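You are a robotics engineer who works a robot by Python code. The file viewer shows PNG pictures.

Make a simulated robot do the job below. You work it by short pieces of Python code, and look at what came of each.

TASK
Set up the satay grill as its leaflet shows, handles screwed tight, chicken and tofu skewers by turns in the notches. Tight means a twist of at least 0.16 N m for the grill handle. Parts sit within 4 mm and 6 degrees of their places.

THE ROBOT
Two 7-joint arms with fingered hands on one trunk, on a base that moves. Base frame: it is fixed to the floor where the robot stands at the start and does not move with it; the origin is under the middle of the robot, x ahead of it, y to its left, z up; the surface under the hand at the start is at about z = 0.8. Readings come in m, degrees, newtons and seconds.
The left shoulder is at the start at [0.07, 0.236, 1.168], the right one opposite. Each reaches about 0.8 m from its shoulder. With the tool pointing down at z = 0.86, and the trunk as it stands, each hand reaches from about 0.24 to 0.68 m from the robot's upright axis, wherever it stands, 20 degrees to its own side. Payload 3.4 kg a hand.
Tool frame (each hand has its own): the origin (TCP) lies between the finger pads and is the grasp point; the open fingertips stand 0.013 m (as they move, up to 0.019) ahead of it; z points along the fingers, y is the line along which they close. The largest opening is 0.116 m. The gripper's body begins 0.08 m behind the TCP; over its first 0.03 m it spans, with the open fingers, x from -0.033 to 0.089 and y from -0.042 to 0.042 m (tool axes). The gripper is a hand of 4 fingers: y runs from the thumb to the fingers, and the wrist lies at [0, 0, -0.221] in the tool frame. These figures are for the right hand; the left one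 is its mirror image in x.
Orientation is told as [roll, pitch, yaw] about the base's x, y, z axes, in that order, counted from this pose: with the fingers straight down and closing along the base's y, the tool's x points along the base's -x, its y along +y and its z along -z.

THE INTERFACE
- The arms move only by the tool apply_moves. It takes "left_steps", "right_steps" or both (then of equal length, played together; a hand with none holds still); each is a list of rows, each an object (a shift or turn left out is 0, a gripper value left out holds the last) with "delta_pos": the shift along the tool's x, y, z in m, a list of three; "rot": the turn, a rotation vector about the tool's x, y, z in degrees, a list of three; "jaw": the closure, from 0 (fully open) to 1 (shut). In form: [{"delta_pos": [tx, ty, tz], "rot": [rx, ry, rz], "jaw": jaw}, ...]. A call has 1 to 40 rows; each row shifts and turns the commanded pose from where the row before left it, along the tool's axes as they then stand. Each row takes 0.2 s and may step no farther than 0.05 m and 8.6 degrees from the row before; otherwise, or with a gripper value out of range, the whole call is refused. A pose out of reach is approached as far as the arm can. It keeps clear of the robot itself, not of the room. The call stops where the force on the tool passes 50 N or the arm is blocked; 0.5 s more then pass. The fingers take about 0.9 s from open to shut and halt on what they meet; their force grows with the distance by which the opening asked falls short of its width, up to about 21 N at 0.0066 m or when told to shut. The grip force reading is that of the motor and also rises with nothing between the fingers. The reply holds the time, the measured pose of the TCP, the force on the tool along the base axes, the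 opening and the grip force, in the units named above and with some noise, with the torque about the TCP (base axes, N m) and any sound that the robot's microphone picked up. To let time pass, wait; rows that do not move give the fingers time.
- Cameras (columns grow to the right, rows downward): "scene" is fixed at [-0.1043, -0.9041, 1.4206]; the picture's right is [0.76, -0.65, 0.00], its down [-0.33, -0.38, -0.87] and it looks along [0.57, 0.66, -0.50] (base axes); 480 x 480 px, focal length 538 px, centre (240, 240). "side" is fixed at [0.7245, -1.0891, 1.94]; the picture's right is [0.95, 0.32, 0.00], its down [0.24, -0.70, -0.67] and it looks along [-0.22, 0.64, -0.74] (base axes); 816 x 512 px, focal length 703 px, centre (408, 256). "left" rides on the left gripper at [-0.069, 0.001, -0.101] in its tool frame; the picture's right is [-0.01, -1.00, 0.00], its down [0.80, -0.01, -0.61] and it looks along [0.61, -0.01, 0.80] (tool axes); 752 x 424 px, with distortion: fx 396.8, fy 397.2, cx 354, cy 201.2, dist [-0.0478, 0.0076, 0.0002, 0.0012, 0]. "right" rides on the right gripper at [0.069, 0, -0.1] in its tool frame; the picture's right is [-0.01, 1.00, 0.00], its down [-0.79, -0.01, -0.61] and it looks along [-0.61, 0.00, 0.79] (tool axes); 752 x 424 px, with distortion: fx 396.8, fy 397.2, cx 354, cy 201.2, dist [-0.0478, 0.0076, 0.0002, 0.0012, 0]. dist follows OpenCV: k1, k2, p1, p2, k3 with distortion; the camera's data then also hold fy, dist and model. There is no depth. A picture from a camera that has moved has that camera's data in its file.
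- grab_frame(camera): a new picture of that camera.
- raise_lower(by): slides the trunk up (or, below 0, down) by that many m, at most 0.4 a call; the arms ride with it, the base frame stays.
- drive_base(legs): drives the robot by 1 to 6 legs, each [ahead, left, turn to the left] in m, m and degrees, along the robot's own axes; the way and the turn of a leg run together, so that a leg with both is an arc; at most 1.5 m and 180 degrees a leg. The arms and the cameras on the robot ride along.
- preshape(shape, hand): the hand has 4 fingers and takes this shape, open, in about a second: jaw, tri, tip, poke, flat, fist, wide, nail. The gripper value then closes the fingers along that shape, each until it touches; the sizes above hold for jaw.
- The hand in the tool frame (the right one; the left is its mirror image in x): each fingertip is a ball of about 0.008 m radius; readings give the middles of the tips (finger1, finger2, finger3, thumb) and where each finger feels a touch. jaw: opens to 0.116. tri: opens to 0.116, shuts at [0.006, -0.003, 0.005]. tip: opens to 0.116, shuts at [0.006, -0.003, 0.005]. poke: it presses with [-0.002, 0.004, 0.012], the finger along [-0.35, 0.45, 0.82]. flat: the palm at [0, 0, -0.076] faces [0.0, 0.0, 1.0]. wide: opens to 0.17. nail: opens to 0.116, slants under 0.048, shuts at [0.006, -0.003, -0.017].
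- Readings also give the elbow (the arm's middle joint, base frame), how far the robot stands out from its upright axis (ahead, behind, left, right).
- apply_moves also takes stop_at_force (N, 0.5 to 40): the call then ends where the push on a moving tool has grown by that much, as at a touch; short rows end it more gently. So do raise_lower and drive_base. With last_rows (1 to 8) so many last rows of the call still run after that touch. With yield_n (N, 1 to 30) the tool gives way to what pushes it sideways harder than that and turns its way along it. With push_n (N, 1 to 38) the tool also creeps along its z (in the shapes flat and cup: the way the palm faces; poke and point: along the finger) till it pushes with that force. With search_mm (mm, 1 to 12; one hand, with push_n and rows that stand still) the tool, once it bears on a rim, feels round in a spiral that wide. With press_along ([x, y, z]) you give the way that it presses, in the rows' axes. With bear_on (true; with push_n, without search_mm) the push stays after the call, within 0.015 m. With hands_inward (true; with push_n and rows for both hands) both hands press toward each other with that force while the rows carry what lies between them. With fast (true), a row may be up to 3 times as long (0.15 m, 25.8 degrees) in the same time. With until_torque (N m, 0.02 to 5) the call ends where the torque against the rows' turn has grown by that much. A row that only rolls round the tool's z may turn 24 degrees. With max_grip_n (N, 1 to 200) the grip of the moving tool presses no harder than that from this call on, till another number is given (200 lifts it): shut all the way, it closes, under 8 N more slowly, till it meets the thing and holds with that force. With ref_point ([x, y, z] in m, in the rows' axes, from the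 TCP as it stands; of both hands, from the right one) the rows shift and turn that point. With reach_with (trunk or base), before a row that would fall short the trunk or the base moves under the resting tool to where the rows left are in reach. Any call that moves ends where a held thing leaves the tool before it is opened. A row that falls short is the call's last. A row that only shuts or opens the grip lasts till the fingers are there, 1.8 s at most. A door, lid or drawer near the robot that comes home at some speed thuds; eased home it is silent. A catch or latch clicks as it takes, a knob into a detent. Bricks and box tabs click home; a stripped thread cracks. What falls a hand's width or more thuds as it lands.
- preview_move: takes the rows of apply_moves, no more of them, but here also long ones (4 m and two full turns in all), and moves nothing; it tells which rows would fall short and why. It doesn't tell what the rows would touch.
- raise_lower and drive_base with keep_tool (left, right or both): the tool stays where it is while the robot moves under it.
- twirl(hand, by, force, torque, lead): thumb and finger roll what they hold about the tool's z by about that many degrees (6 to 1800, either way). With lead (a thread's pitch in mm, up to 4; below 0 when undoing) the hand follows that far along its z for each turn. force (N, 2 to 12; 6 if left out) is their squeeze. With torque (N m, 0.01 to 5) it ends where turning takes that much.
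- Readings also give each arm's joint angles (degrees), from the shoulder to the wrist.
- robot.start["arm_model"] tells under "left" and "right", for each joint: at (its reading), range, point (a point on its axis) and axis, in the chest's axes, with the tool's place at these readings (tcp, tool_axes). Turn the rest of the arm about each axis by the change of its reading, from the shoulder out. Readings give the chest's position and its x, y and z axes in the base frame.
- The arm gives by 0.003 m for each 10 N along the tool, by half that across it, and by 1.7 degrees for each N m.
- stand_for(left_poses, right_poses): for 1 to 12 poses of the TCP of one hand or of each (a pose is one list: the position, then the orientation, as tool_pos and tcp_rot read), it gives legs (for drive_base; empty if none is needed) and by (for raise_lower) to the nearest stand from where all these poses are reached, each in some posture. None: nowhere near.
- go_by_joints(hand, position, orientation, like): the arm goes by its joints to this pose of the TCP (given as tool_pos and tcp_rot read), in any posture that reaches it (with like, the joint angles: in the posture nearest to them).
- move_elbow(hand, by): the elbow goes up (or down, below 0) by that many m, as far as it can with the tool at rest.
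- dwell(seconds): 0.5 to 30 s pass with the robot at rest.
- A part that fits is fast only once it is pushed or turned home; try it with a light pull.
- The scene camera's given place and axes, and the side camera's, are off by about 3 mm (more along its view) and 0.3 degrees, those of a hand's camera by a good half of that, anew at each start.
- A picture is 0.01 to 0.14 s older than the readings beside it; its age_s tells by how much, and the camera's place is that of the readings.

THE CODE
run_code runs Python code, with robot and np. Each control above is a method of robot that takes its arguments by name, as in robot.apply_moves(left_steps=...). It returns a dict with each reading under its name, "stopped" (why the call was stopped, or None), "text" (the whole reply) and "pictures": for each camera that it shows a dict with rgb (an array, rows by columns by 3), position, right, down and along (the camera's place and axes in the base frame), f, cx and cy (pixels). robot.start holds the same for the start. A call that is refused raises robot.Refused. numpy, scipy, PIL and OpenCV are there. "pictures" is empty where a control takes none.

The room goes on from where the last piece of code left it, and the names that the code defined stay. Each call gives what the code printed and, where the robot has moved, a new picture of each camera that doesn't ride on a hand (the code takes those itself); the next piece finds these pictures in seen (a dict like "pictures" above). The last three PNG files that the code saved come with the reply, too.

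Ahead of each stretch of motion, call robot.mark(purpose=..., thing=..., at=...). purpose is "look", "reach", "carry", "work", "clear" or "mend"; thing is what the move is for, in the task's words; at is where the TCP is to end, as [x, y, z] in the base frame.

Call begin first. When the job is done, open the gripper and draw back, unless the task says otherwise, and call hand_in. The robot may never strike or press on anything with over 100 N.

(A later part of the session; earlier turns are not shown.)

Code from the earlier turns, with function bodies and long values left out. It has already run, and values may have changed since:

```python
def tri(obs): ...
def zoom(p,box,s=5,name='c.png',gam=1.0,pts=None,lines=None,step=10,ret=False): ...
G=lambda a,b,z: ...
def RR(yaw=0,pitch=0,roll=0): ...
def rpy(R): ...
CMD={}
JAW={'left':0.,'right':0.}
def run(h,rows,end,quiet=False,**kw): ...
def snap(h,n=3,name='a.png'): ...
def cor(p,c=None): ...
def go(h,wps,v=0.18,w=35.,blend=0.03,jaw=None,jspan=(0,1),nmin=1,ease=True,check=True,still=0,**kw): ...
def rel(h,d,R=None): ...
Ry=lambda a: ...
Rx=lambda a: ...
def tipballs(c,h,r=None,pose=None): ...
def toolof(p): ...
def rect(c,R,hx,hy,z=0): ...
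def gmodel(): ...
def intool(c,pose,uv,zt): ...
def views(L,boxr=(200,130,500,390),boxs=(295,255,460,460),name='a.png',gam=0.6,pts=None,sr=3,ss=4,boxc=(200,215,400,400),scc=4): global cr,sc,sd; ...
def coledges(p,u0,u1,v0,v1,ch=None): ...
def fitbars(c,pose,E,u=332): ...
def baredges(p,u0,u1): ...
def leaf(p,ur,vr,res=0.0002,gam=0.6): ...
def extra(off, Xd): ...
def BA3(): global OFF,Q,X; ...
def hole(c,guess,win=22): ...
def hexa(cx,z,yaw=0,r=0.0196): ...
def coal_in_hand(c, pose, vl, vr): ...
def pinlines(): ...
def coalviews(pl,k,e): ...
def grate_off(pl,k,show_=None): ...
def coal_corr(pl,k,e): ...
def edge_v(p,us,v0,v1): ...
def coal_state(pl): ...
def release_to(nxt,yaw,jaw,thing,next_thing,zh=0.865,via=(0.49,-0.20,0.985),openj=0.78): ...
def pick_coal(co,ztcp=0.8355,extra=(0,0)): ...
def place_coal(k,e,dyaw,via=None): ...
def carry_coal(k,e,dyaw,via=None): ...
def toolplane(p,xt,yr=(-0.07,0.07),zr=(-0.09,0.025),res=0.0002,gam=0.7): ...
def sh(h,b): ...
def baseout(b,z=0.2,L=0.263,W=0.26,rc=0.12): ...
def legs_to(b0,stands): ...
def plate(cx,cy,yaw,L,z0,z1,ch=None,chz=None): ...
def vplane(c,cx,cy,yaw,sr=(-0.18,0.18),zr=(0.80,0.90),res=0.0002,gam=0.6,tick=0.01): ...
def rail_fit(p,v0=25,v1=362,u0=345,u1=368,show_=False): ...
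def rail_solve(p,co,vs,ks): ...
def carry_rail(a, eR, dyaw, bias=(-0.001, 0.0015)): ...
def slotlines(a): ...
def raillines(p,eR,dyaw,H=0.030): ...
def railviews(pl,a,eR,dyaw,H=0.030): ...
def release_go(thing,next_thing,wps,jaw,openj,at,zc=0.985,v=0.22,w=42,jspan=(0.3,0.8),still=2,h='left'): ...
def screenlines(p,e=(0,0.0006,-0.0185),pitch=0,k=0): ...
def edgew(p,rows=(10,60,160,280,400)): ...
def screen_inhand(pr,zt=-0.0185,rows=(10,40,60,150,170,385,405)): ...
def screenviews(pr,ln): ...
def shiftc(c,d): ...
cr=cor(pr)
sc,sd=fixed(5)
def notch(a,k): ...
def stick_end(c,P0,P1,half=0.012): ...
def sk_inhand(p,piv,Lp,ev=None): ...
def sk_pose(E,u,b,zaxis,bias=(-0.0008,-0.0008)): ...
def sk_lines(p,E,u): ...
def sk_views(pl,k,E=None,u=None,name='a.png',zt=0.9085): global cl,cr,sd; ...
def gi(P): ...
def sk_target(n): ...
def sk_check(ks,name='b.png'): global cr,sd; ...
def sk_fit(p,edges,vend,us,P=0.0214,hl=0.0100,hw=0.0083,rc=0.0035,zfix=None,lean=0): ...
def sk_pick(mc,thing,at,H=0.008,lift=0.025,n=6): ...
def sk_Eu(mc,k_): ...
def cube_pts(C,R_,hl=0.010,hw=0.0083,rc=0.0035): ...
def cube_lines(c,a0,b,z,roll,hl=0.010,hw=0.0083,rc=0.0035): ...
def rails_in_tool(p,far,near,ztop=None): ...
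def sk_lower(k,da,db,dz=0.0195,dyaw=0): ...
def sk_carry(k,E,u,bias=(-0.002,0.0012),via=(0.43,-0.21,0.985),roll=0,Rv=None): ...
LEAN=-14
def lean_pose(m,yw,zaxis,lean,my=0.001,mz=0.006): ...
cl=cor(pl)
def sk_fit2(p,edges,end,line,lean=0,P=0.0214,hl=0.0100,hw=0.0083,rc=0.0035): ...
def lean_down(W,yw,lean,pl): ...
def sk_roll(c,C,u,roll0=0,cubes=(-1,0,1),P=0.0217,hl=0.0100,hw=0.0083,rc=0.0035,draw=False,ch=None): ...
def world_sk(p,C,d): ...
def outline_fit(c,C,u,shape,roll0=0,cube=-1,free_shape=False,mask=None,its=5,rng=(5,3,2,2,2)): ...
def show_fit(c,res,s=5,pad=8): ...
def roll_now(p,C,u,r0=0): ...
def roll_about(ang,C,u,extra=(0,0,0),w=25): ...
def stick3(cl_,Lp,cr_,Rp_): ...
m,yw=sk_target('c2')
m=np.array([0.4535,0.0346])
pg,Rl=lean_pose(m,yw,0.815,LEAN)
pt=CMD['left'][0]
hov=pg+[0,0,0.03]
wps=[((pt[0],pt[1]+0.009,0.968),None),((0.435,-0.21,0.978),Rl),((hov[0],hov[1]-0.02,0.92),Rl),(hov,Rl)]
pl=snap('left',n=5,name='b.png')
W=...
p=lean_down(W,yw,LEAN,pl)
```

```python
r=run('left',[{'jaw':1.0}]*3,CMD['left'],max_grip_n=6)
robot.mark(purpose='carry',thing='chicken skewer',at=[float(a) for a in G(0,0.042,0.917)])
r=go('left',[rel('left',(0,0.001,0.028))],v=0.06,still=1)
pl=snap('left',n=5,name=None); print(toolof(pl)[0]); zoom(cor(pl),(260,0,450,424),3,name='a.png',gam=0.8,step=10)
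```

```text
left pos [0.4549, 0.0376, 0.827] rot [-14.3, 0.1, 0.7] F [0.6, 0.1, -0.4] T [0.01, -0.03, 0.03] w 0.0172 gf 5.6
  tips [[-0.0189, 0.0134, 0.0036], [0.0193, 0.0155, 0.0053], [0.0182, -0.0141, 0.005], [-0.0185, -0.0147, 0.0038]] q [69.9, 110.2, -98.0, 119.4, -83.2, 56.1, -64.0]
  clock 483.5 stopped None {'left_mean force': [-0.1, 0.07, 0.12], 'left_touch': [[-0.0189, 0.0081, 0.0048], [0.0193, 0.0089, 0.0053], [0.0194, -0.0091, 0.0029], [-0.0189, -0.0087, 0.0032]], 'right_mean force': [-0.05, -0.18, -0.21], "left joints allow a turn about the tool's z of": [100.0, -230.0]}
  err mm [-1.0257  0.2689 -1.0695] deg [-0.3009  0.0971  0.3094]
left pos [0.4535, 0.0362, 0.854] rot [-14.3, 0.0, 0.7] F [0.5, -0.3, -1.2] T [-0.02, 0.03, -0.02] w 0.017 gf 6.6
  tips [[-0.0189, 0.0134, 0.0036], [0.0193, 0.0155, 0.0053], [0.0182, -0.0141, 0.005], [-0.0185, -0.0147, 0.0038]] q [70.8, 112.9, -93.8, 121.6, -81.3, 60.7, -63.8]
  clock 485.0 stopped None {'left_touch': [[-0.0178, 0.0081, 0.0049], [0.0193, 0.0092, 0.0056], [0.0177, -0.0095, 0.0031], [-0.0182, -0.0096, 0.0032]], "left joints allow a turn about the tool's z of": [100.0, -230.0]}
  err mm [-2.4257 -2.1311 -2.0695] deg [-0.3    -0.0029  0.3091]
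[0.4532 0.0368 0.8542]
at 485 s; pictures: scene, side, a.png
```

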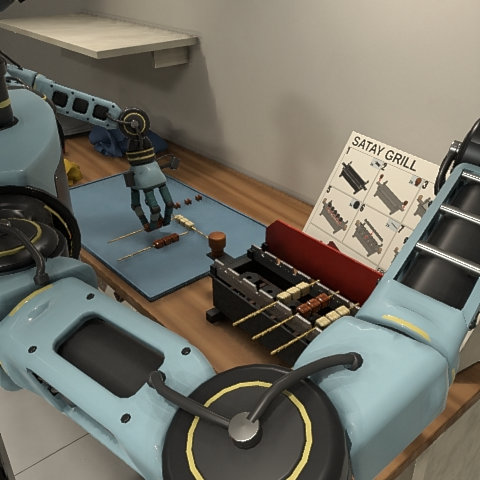

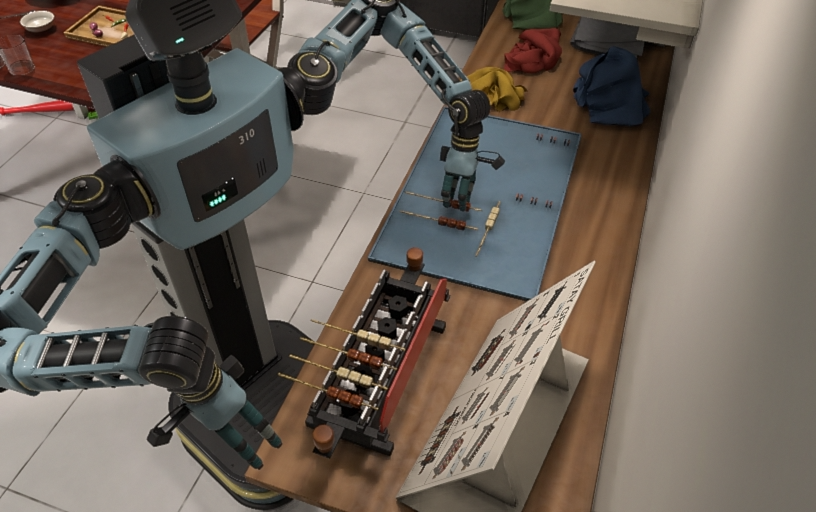

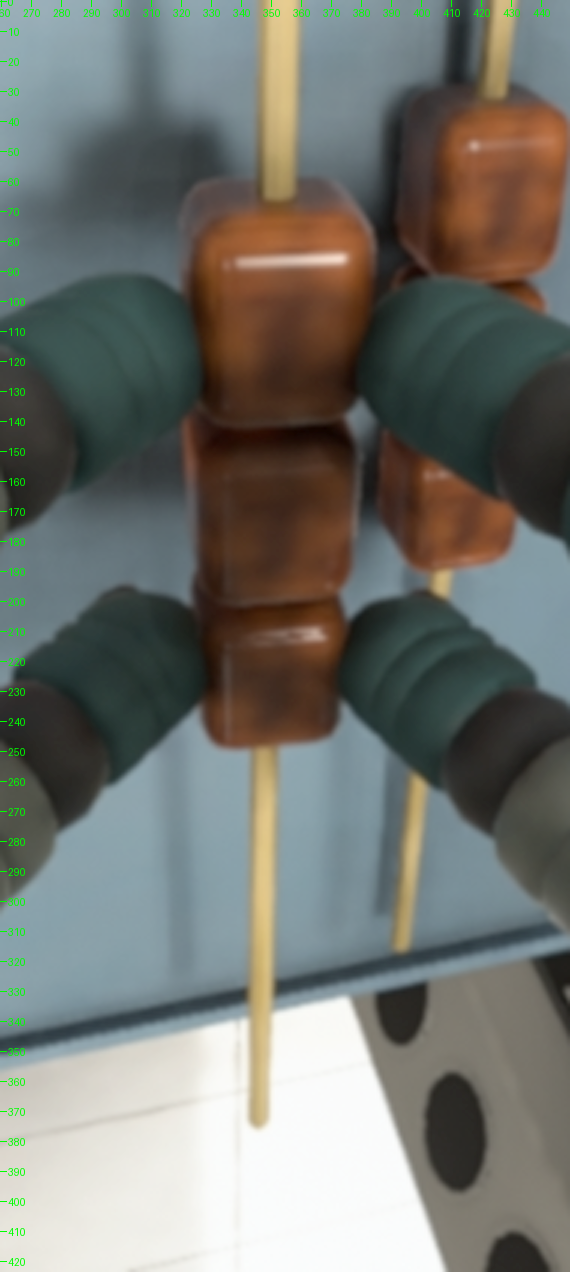

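```python
C,d,W=sk_fit2(pl,{-1:(353,141.0),0:(352,200.2),1:(351,248.2)},(345.8,375.5),[(352.3,15),(347.7,258),(346.5,330)],lean=-8)
u=d; E=C+0.1253*u
roll_now(pl,C,u,r0=-6)
pl=sk_carry(1,E,u,bias=(-0.0012,0.0006),via=(0.435,-0.2,0.985),roll=-10)
roll_now(pl,C,u,r0=-5)
```

```text
centre (upright) [-0.3 -0.7 10.4] yaw 0.57 res [-0.25 -0.03  0.62 -0.47] world [0.4536 0.035  0.844 ] upright check [-6.3  0.1  0.6]
roll [(-5.7, 0.99, 1.3), (-3.9, 0.98, -0.0), (-5.2, 0.98, -1.8)]
left pos [0.4281, -0.37, 0.9336] rot [-10.3, -0.1, -1.1] F [0.2, 0.4, -0.4] T [-0.01, 0.0, 0.02] w 0.0168 gf 6.0
  tips [[-0.0189, 0.0134, 0.0036], [0.0194, 0.0134, 0.0029], [0.019, -0.0148, 0.0047], [-0.0185, -0.0147, 0.0038]] q [80.4, 34.6, -82.3, 111.2, -98.1, 84.6, 6.9]
  clock 490.1 stopped None {'left_mean force': [-0.05, -0.02, -0.37], 'left_touch': [[-0.0185, 0.0071, 0.0058], [0.0192, 0.0081, 0.0046], [0.0176, -0.0092, 0.0038], [-0.0191, -0.0102, 0.0035]], 'right_mean force': [0.06, 0.22, -0.02], "left joints allow a turn about the tool's z of": [180.0, -170.0]}
  err mm [-1.4161  1.9037 -0.7678] deg [-0.3024 -0.1137  0.1028]
off [-1.3653  1.1479 -1.8984] [-10.2581  -0.1263  -1.1805] [-9.9999  0.0198 -1.203 ]
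roll [(-3.4, 0.98, 0.2), (-7.1, 0.99, -0.8), (-7.3, 0.95, -3.0)]
at 490 s; pictures: scene, side, a.png, b.png
```

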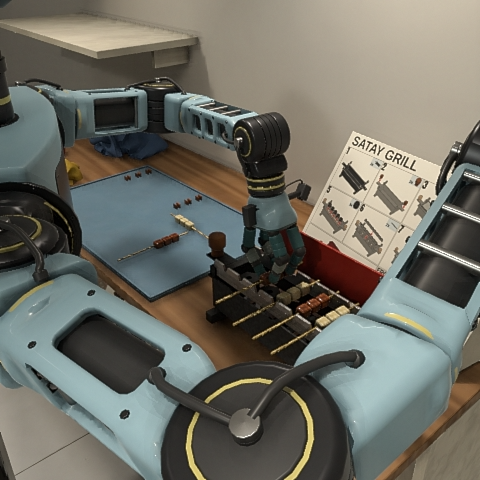

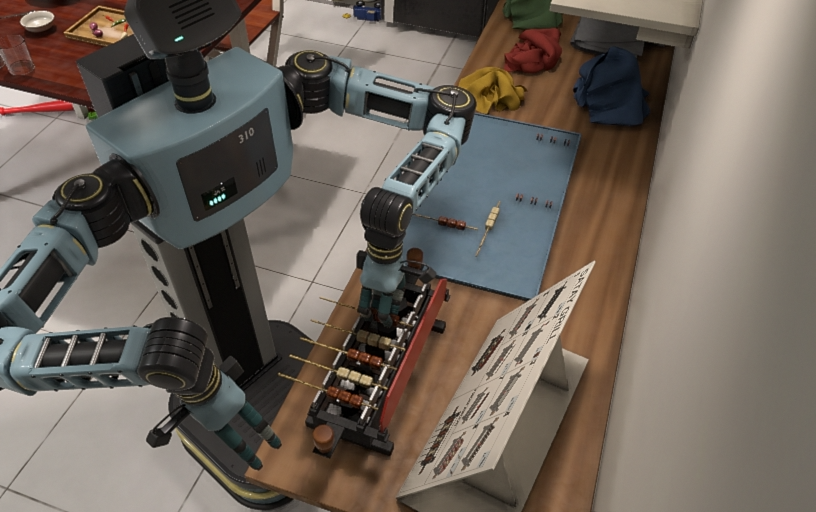

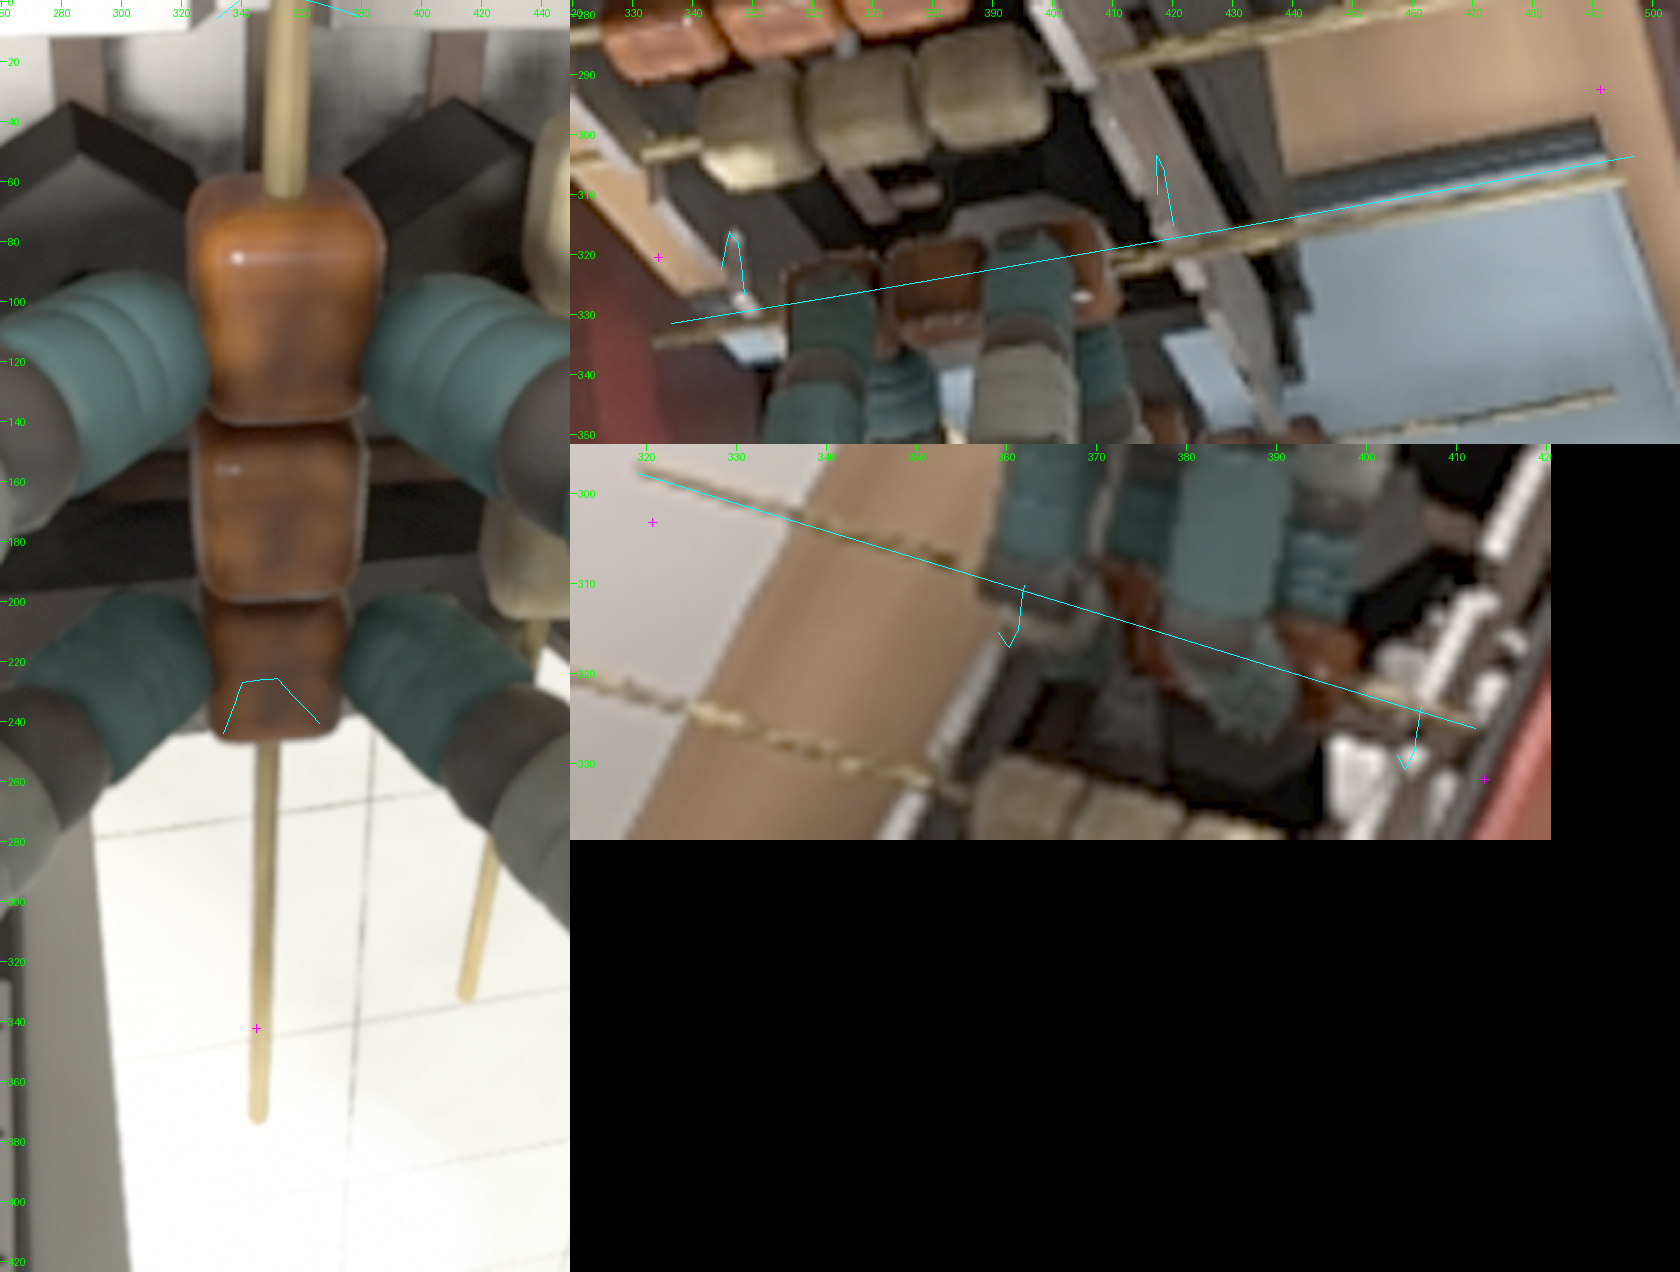

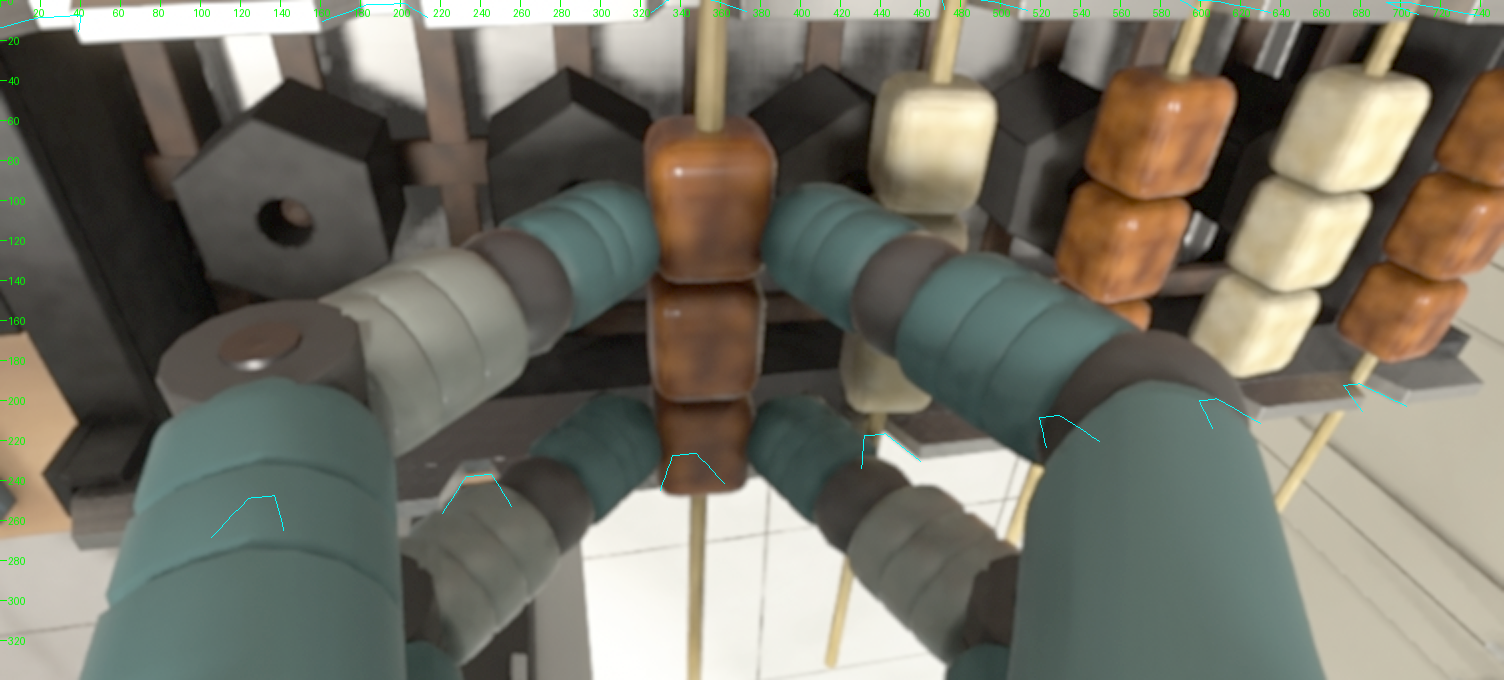

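```python
for a,b in [((333.4,334.5),(412.3,325.3)),((495.3,307.3),(318.9,297.1))]:
    P=tri([(cr,a),(sd,b)]); print(P[1], gi(P[0]))
print(stick3(shiftc(cl,(0.001,-0.001,0.003)),[(355.2,15),(346,365)],cr,[(333.4,334.5),(495.3,307.3)]))
```

```text
[array([0.8, 0.6]), array([0.3, 0.6])] [ 58.8  40.7 927.6]
[array([0.7, 0.3]), array([0.3, 0.3])] [-126.    40.7  927.3]
[array([ 60.4,  42. , 926.1]), array([-125.4,   42.8,  925.9])]
at 490 s; pictures: none, as the robot has not moved
```

```python
pl=sk_lower(1,0.0002,0.0002,0.0205,dyaw=0.2)
roll_now(pl,C,u,r0=-6)
```

```text
left pos [0.4289, -0.3721, 0.9149] rot [-10.3, -0.1, -1.1] F [-0.1, 0.7, 0.8] T [-0.01, -0.01, -0.03] w 0.0168 gf 6.1
  tips [[-0.0188, 0.0131, 0.0041], [0.0194, 0.0134, 0.0029], [0.019, -0.0148, 0.0047], [-0.019, -0.0164, 0.0037]] q [78.7, 34.5, -83.7, 110.8, -100.1, 82.9, 6.7]
  clock 492.3 stopped stopped in row 8 (left hand): the force on the tool changed by as much as was asked; the commanded pose now lies on the row's line, as far along as the tool got {'left_touch': [[-0.0188, 0.0078, 0.0051], [0.0194, 0.0087, 0.0061], [0.0175, -0.0094, 0.0039], [-0.0192, -0.0097, 0.0033]], "left joints allow a turn about the tool's z of": [180.0, -180.0], 'stopped in row 8 (left hand)': "the force on the tool changed by as much as was asked; the commanded pose now lies on the row's line, as far along as the tool got"}
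  text: ["left joints allow a turn about the tool's z of: [180.0, -180.0]", "stopped in row 8 (left hand): the force on the tool changed by as much as was asked; the commanded pose now lies on the row's line, as far along as the tool got"]
[ 0.4281 -0.3723  0.9155] [-10.2414  -0.0238  -1.133 ]
roll [(-6.9, 0.97, 1.3), (-8.2, 1.0, 0.3), (-6.0, 0.82, -0.2)]
at 492 s; pictures: scene, side, a.png
```

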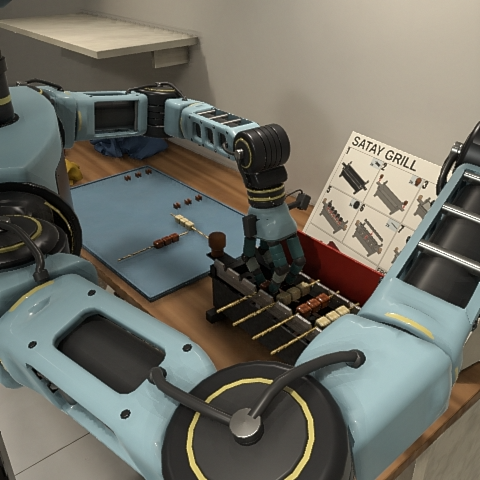

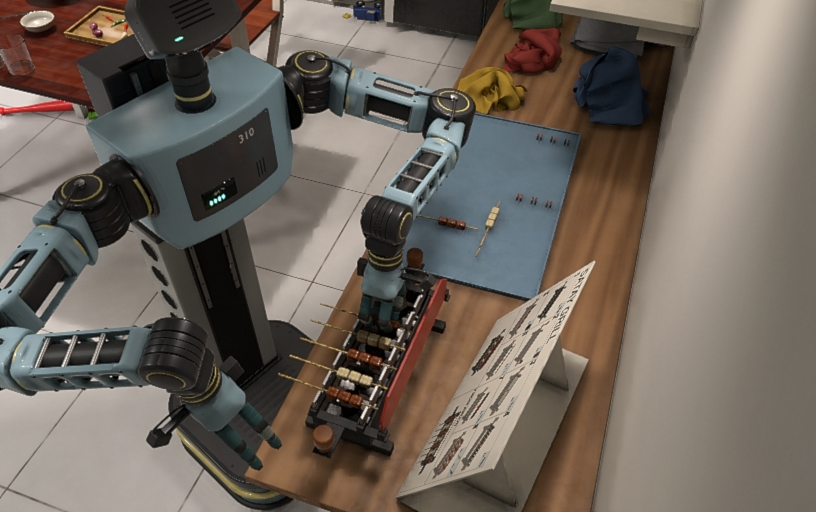

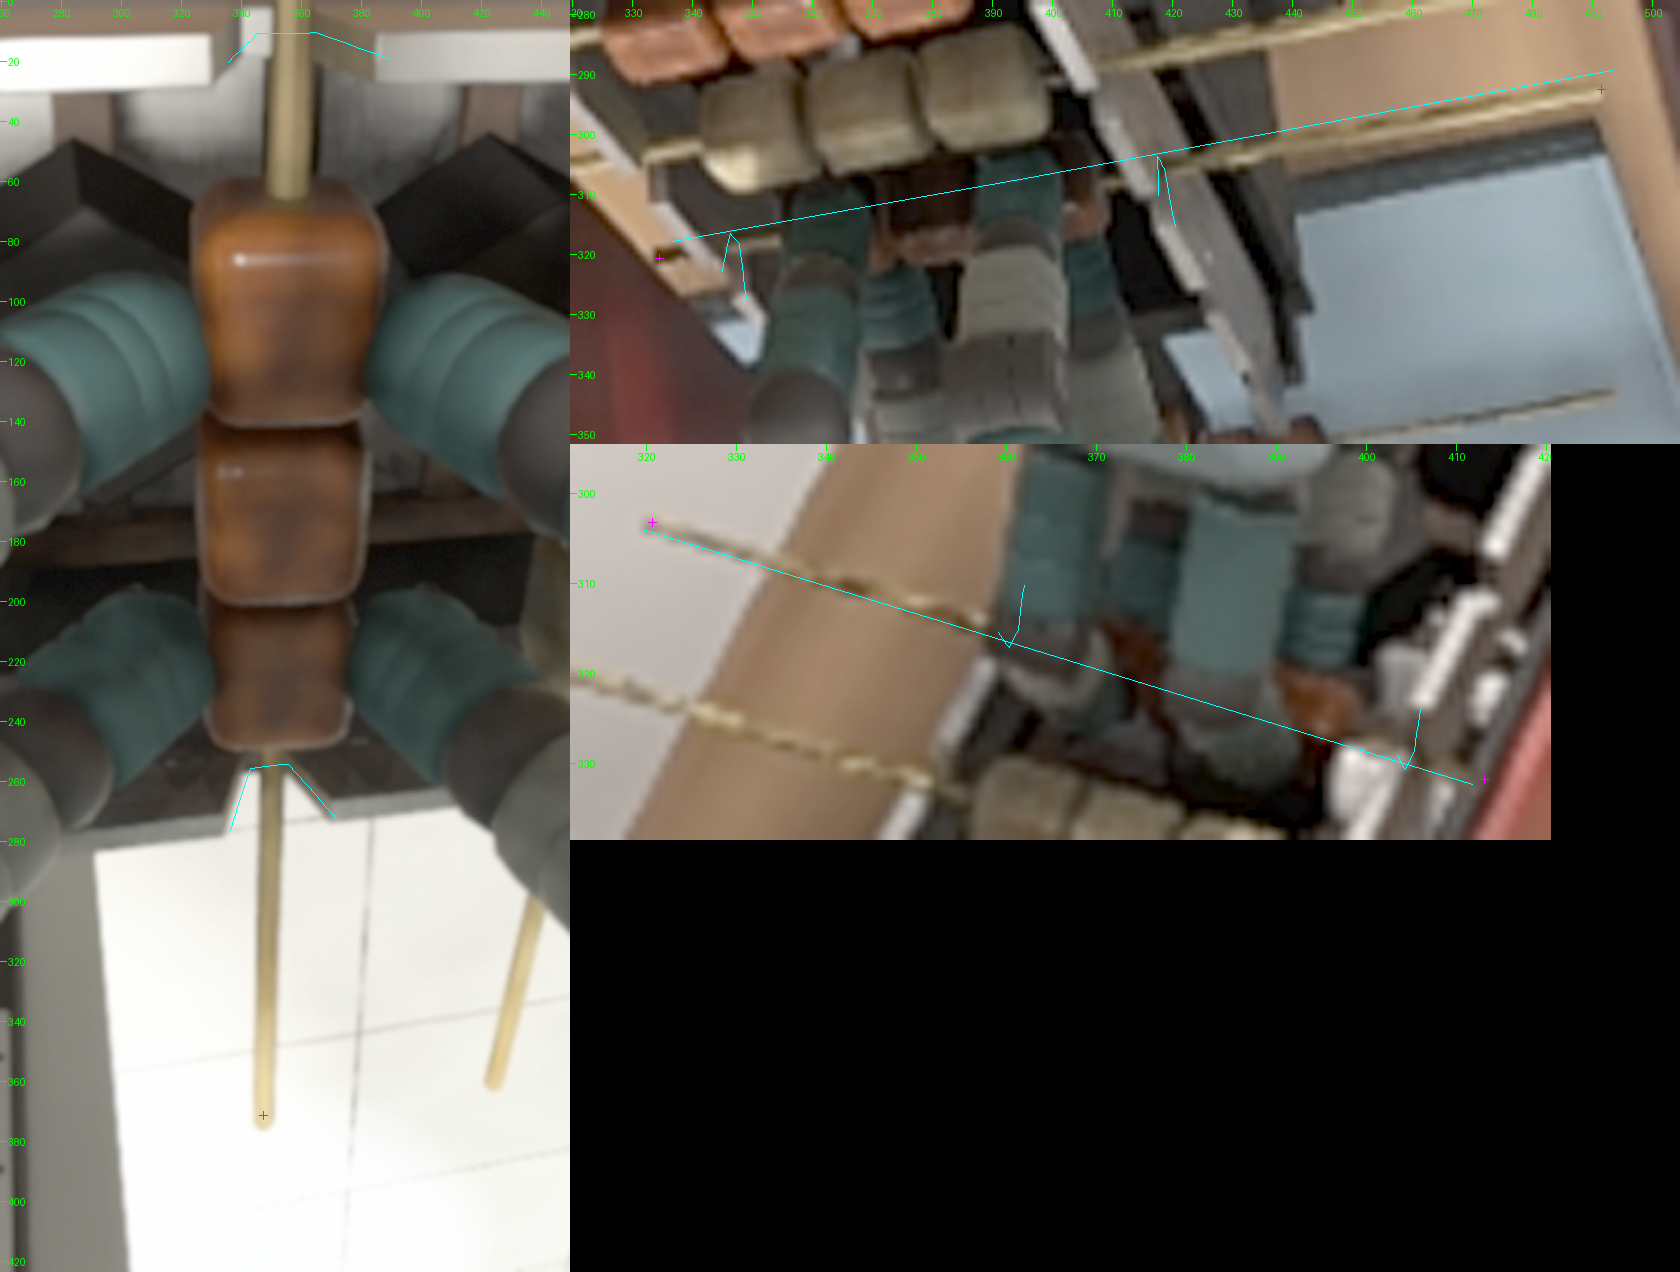

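```python
m,yw=sk_target('t2'); print(m,yw)
pt,Rt=toolof(pl); CMD['left']=(pt,CMD['left'][1])
Ry=RR(yw)
wps=[((pt[0],pt[1]+0.009,0.968),None),((0.46,-0.19,0.98),RR(25)),((m[0]-0.005,m[1]-0.02,0.925),Ry),((m[0],m[1],0.853),Ry)]
go('left',wps,v=0.2,w=42,blend=0.035,jaw=0.79,jspan=(0.3,0.8),check='only')
```

```text
[0.5383 0.0486] 88.60946822693838
18 every row is in reach
left fingertips at the last pose, as now bent (base frame): [[0.524, 0.07, 0.849], [0.522, 0.032, 0.849], [0.551, 0.031, 0.848], [0.553, 0.069, 0.849]]
at 492 s; pictures: scene, side
```

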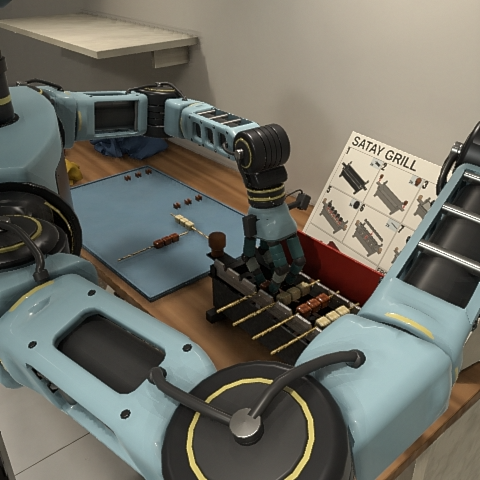

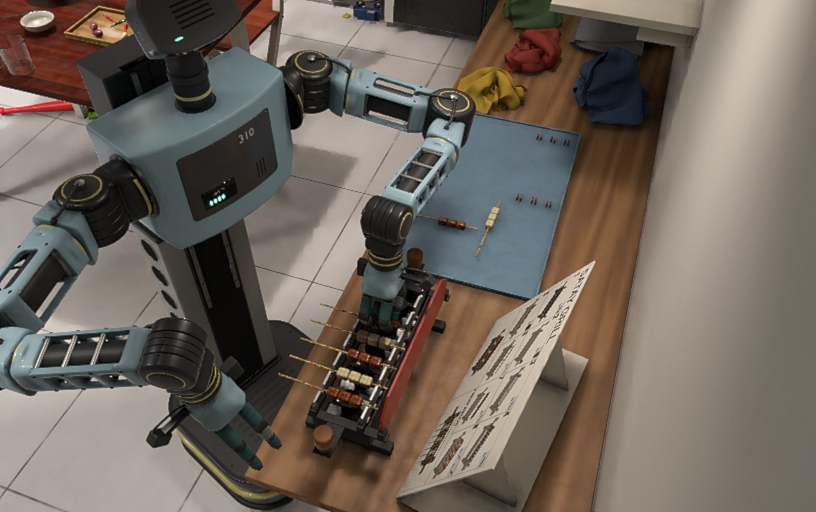

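```python
robot.mark(purpose='clear',thing='chicken skewer',at=[float(pt[0]),float(pt[1])+0.009,0.968])
r=robot.apply_moves(left_steps=[{'jaw':0.825}]); JAW['left']=0.825
p2=snap('left',n=3,name=None); roll_now(p2,C,u,r0=-8)
robot.mark(purpose='reach',thing='tofu skewer',at=[float(m[0]),float(m[1]),0.823])
wps=[((pt[0],pt[1]+0.009,0.968),None),((0.447,-0.19,0.982),RR(25)),((m[0]-0.005,m[1]-0.02,0.925),Ry),((m[0],m[1],0.853),Ry)]
r=go('left',wps,v=0.2,w=42,blend=0.035,jaw=0.79,jspan=(0.3,0.8),still=2)
pl=snap('left',n=5,name='b.png'); print(toolof(pl)[0],rpy(toolof(pl)[1]))
zoom(cor(pl),(260,0,450,424),4,name='a.png',gam=0.8,step=10)
```

```text
roll [(-8.8, 0.99, 0.5), (-8.7, 1.0, -0.6), (-7.3, 0.7, -1.0)]
left pos [0.5369, 0.0515, 0.8541] rot [-0.3, -0.2, 88.8] F [-0.4, 0.4, 0.3] T [0.0, 0.02, 0.0] w 0.0216 gf 0.1
  tips [[-0.0196, 0.0196, 0.005], [0.0194, 0.0198, 0.0053], [0.0189, -0.0192, 0.0056], [-0.0182, -0.0204, 0.0057]] q [65.7, 94.4, -82.9, 106.7, -93.5, 72.9, 33.8]
  clock 497.7 stopped None {'left_mean force': [0.07, 0.15, -0.14], 'right_mean force': [0.16, 0.65, -0.21], "left joints allow a turn about the tool's z of": [200.0, -130.0]}
  err mm [-1.4331  2.903   1.1   ] deg [ 0.1932 -0.3044  0.19  ]
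[0.5371 0.05   0.8547] [-0.1574 -0.0525 88.6014]
at 498 s; pictures: scene, side, b.png, a.png
```

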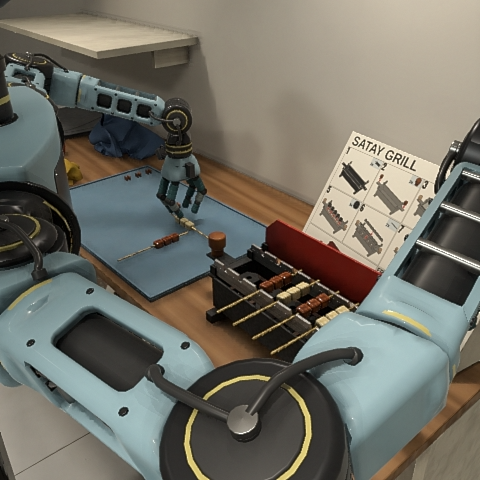

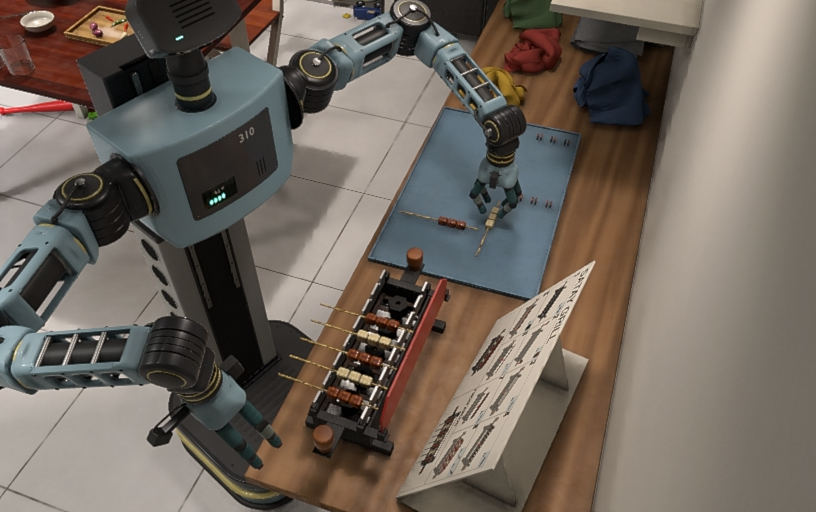

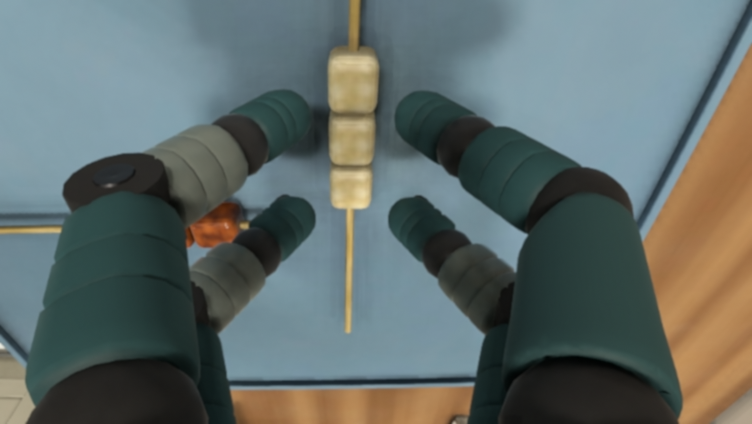

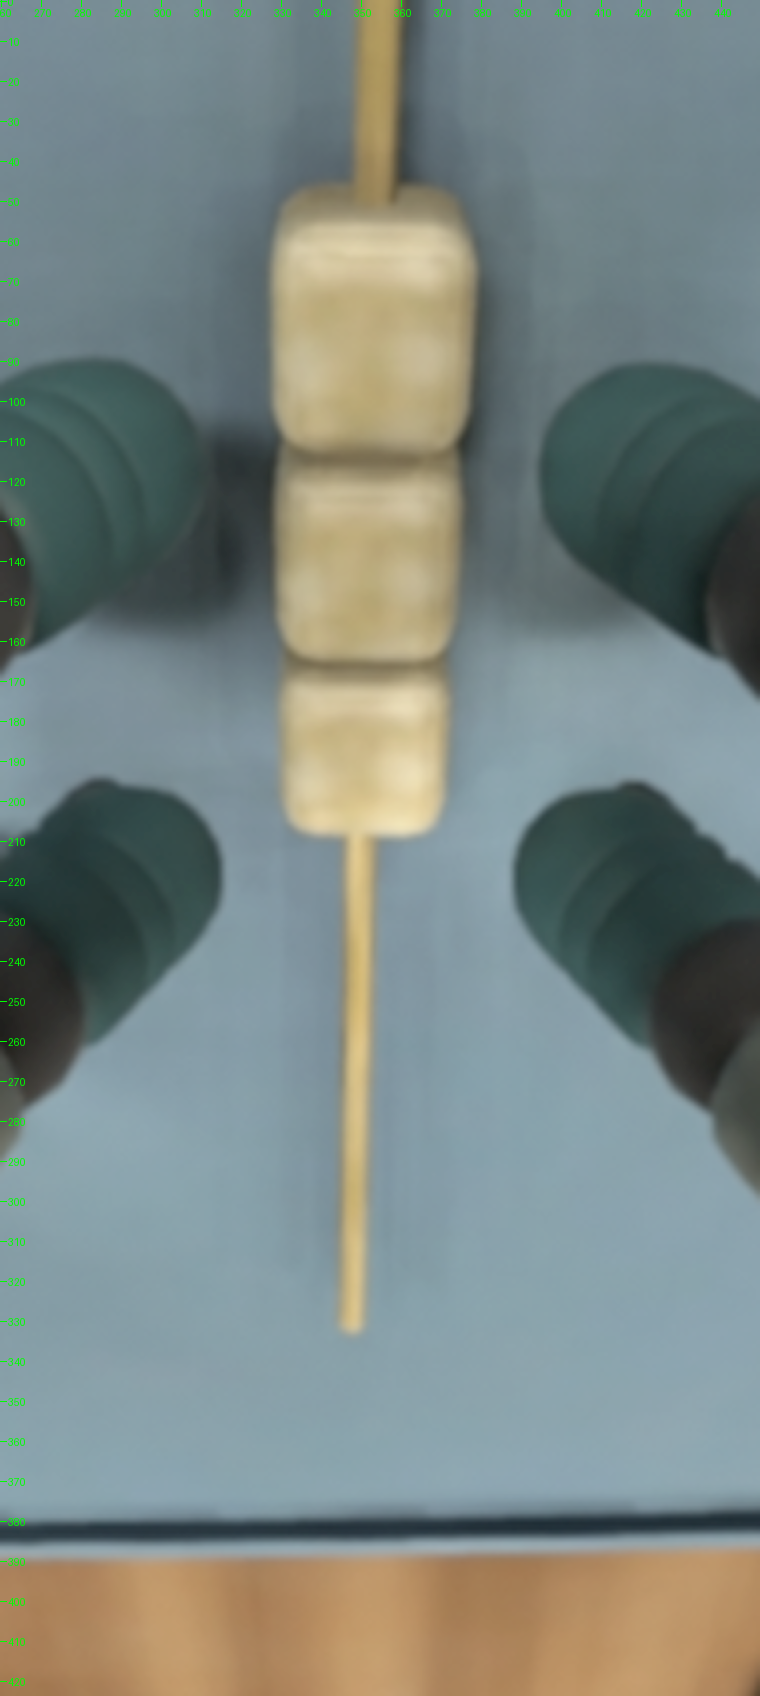

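```python
mc,k_=sk_fit(pl,{-1:112.0,0:164.6,1:208.6},333.0,[(354.2,15,0),(349.6,218,0),(347.6,326,0)])
assert abs(mc[0])<0.007 and abs(mc[1])<0.003 and 0.036<mc[2]<0.043
pl=sk_pick(mc,'tofu skewer',G(0,0.084,0.917))
```

```text
meat centre x 3.1 y 0.1 z 37.5 yaw 0.58 res [ 0.08 -0.2   0.13 -0.01] axis world z 0.8172
left pos [0.5361, 0.0458, 0.8246] rot [-0.3, -0.2, 88.8] F [-0.6, 0.4, 1.3] T [0.03, -0.01, 0.03] w 0.0216 gf 0.1
  tips [[-0.0196, 0.0196, 0.005], [0.0194, 0.0198, 0.0053], [0.0189, -0.0192, 0.0056], [-0.0182, -0.0204, 0.0057]] q [62.9, 92.1, -84.8, 105.0, -95.3, 68.4, 34.9]
  clock 500.0 stopped None {"left joints allow a turn about the tool's z of": [200.0, -130.0]}
  err mm [-2.0591  0.3099  1.1107] deg [ 0.1932 -0.3044  0.19  ]
left pos [0.5357, 0.0462, 0.8247] rot [-0.3, -0.2, 88.8] F [0.2, -0.1, 0.6] T [0.01, 0.0, 0.01] w 0.0122 gf 6.3
  tips [[-0.0183, 0.0146, 0.0051], [0.0187, 0.0143, 0.0043], [0.0186, -0.0138, 0.0044], [-0.019, -0.014, 0.0049]] q [62.9, 92.2, -84.8, 105.1, -95.3, 68.4, 34.9]
  clock 501.4 stopped None {'left_mean force': [0.15, 0.01, 0.08], 'left_touch': [[-0.0188, 0.0088, 0.0048], [0.0195, 0.009, 0.0047], [0.0192, -0.008, 0.0049], [-0.0191, -0.0081, 0.0052]], 'right_mean force': [0.12, -0.25, -0.22], "left joints allow a turn about the tool's z of": [200.0, -130.0]}
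  err mm [-2.4591  0.7099  1.2107] deg [ 0.1932 -0.3044  0.19  ]
left pos [0.5362, 0.0467, 0.8503] rot [-0.3, -0.2, 88.8] F [0.6, 0.2, -0.2] T [-0.02, 0.0, -0.01] w 0.0122 gf 6.0
  tips [[-0.0183, 0.0146, 0.0051], [0.0187, 0.0143, 0.0043], [0.0186, -0.0138, 0.0044], [-0.019, -0.014, 0.0049]] q [64.4, 94.0, -82.3, 107.0, -94.0, 72.2, 34.7]
  clock 502.8 stopped None {'left_touch': [[-0.0189, 0.0088, 0.005], [0.0191, 0.0095, 0.0046], [0.0193, -0.0085, 0.0057], [-0.019, -0.0083, 0.0052]], "left joints allow a turn about the tool's z of": [200.0, -130.0]}
  err mm [-1.9591  1.2099  1.8107] deg [ 0.1932 -0.3044  0.19  ]
[0.5357 0.0463 0.8493]
at 503 s; pictures: scene, side, a.png
```

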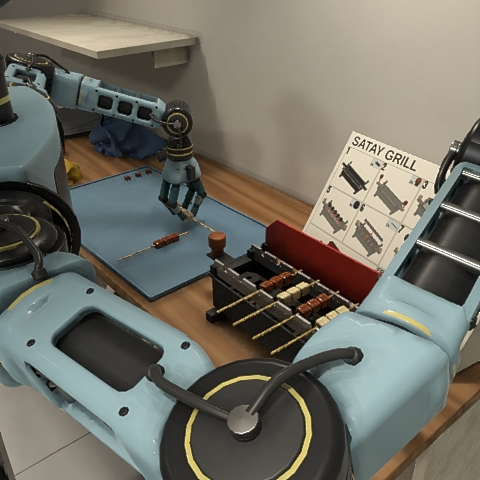

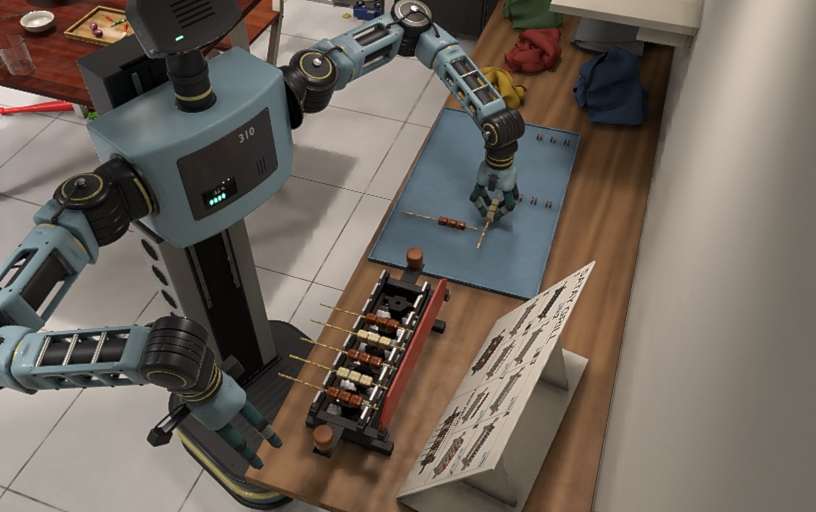

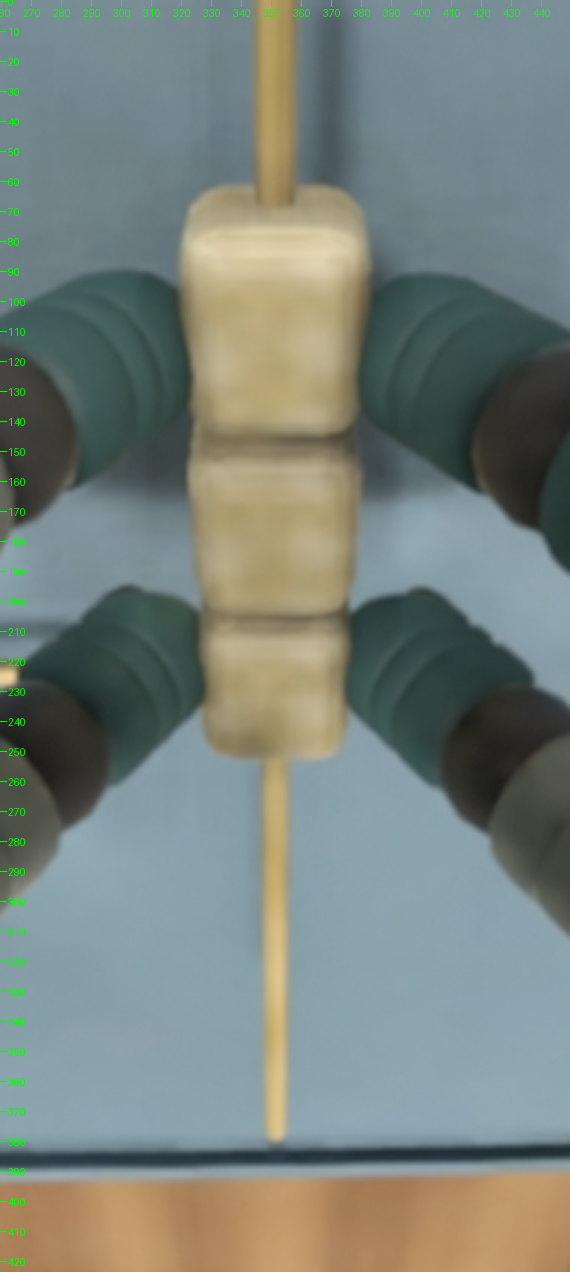

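```python
mc,k_=sk_fit(pl,{-1:144.7,0:204.3,1:252.2},380.0,[(351.7,20,0),(351.2,262,0),(351.5,372,0)])
E,u=sk_Eu(mc,k_); C=mc.copy()
pl=sk_carry(2,E,u,bias=(-0.0005,0.0006),via=(0.45,-0.15,0.985),roll=-8,Rv=RR(22))
roll_now(pl,C,u,r0=-8)
```

```text
meat centre x -0.6 y 0.1 z 7.9 yaw -0.47 res [-0.51  0.02  1.11 -0.89] axis world z 0.8414
left pos [0.43, -0.3291, 0.9315] rot [-7.8, 0.2, -2.0] F [-0.2, -0.5, 0.2] T [0.01, -0.02, -0.03] w 0.0124 gf 6.1
  tips [[-0.0183, 0.0146, 0.0051], [0.0187, 0.0143, 0.0043], [0.0186, -0.0138, 0.0044], [-0.019, -0.014, 0.0049]] q [74.0, 40.5, -75.5, 116.3, -99.8, 90.9, 3.7]
  clock 508.1 stopped None {'left_mean force': [-0.25, -0.36, -0.14], 'left_touch': [[-0.0191, 0.0086, 0.0056], [0.0189, 0.009, 0.0048], [0.0184, -0.0076, 0.0042], [-0.0188, -0.0073, 0.0051]], 'right_mean force': [0.47, 0.1, 0.21], "left joints allow a turn about the tool's z of": [170.0, -170.0]}
  err mm [-1.2235  0.8875 -0.3497] deg [0.2094 0.2581 0.2354]
off [-1.3781 -1.0904 -0.3625] [-7.6537  0.1719 -2.034 ] [-7.9997 -0.0656 -2.2356]
roll [(-8.0, 1.0, 1.1), (-10.1, 0.99, -0.2), (-8.0, 0.9, -1.5)]
at 508 s; pictures: scene, side, a.png, b.png
```

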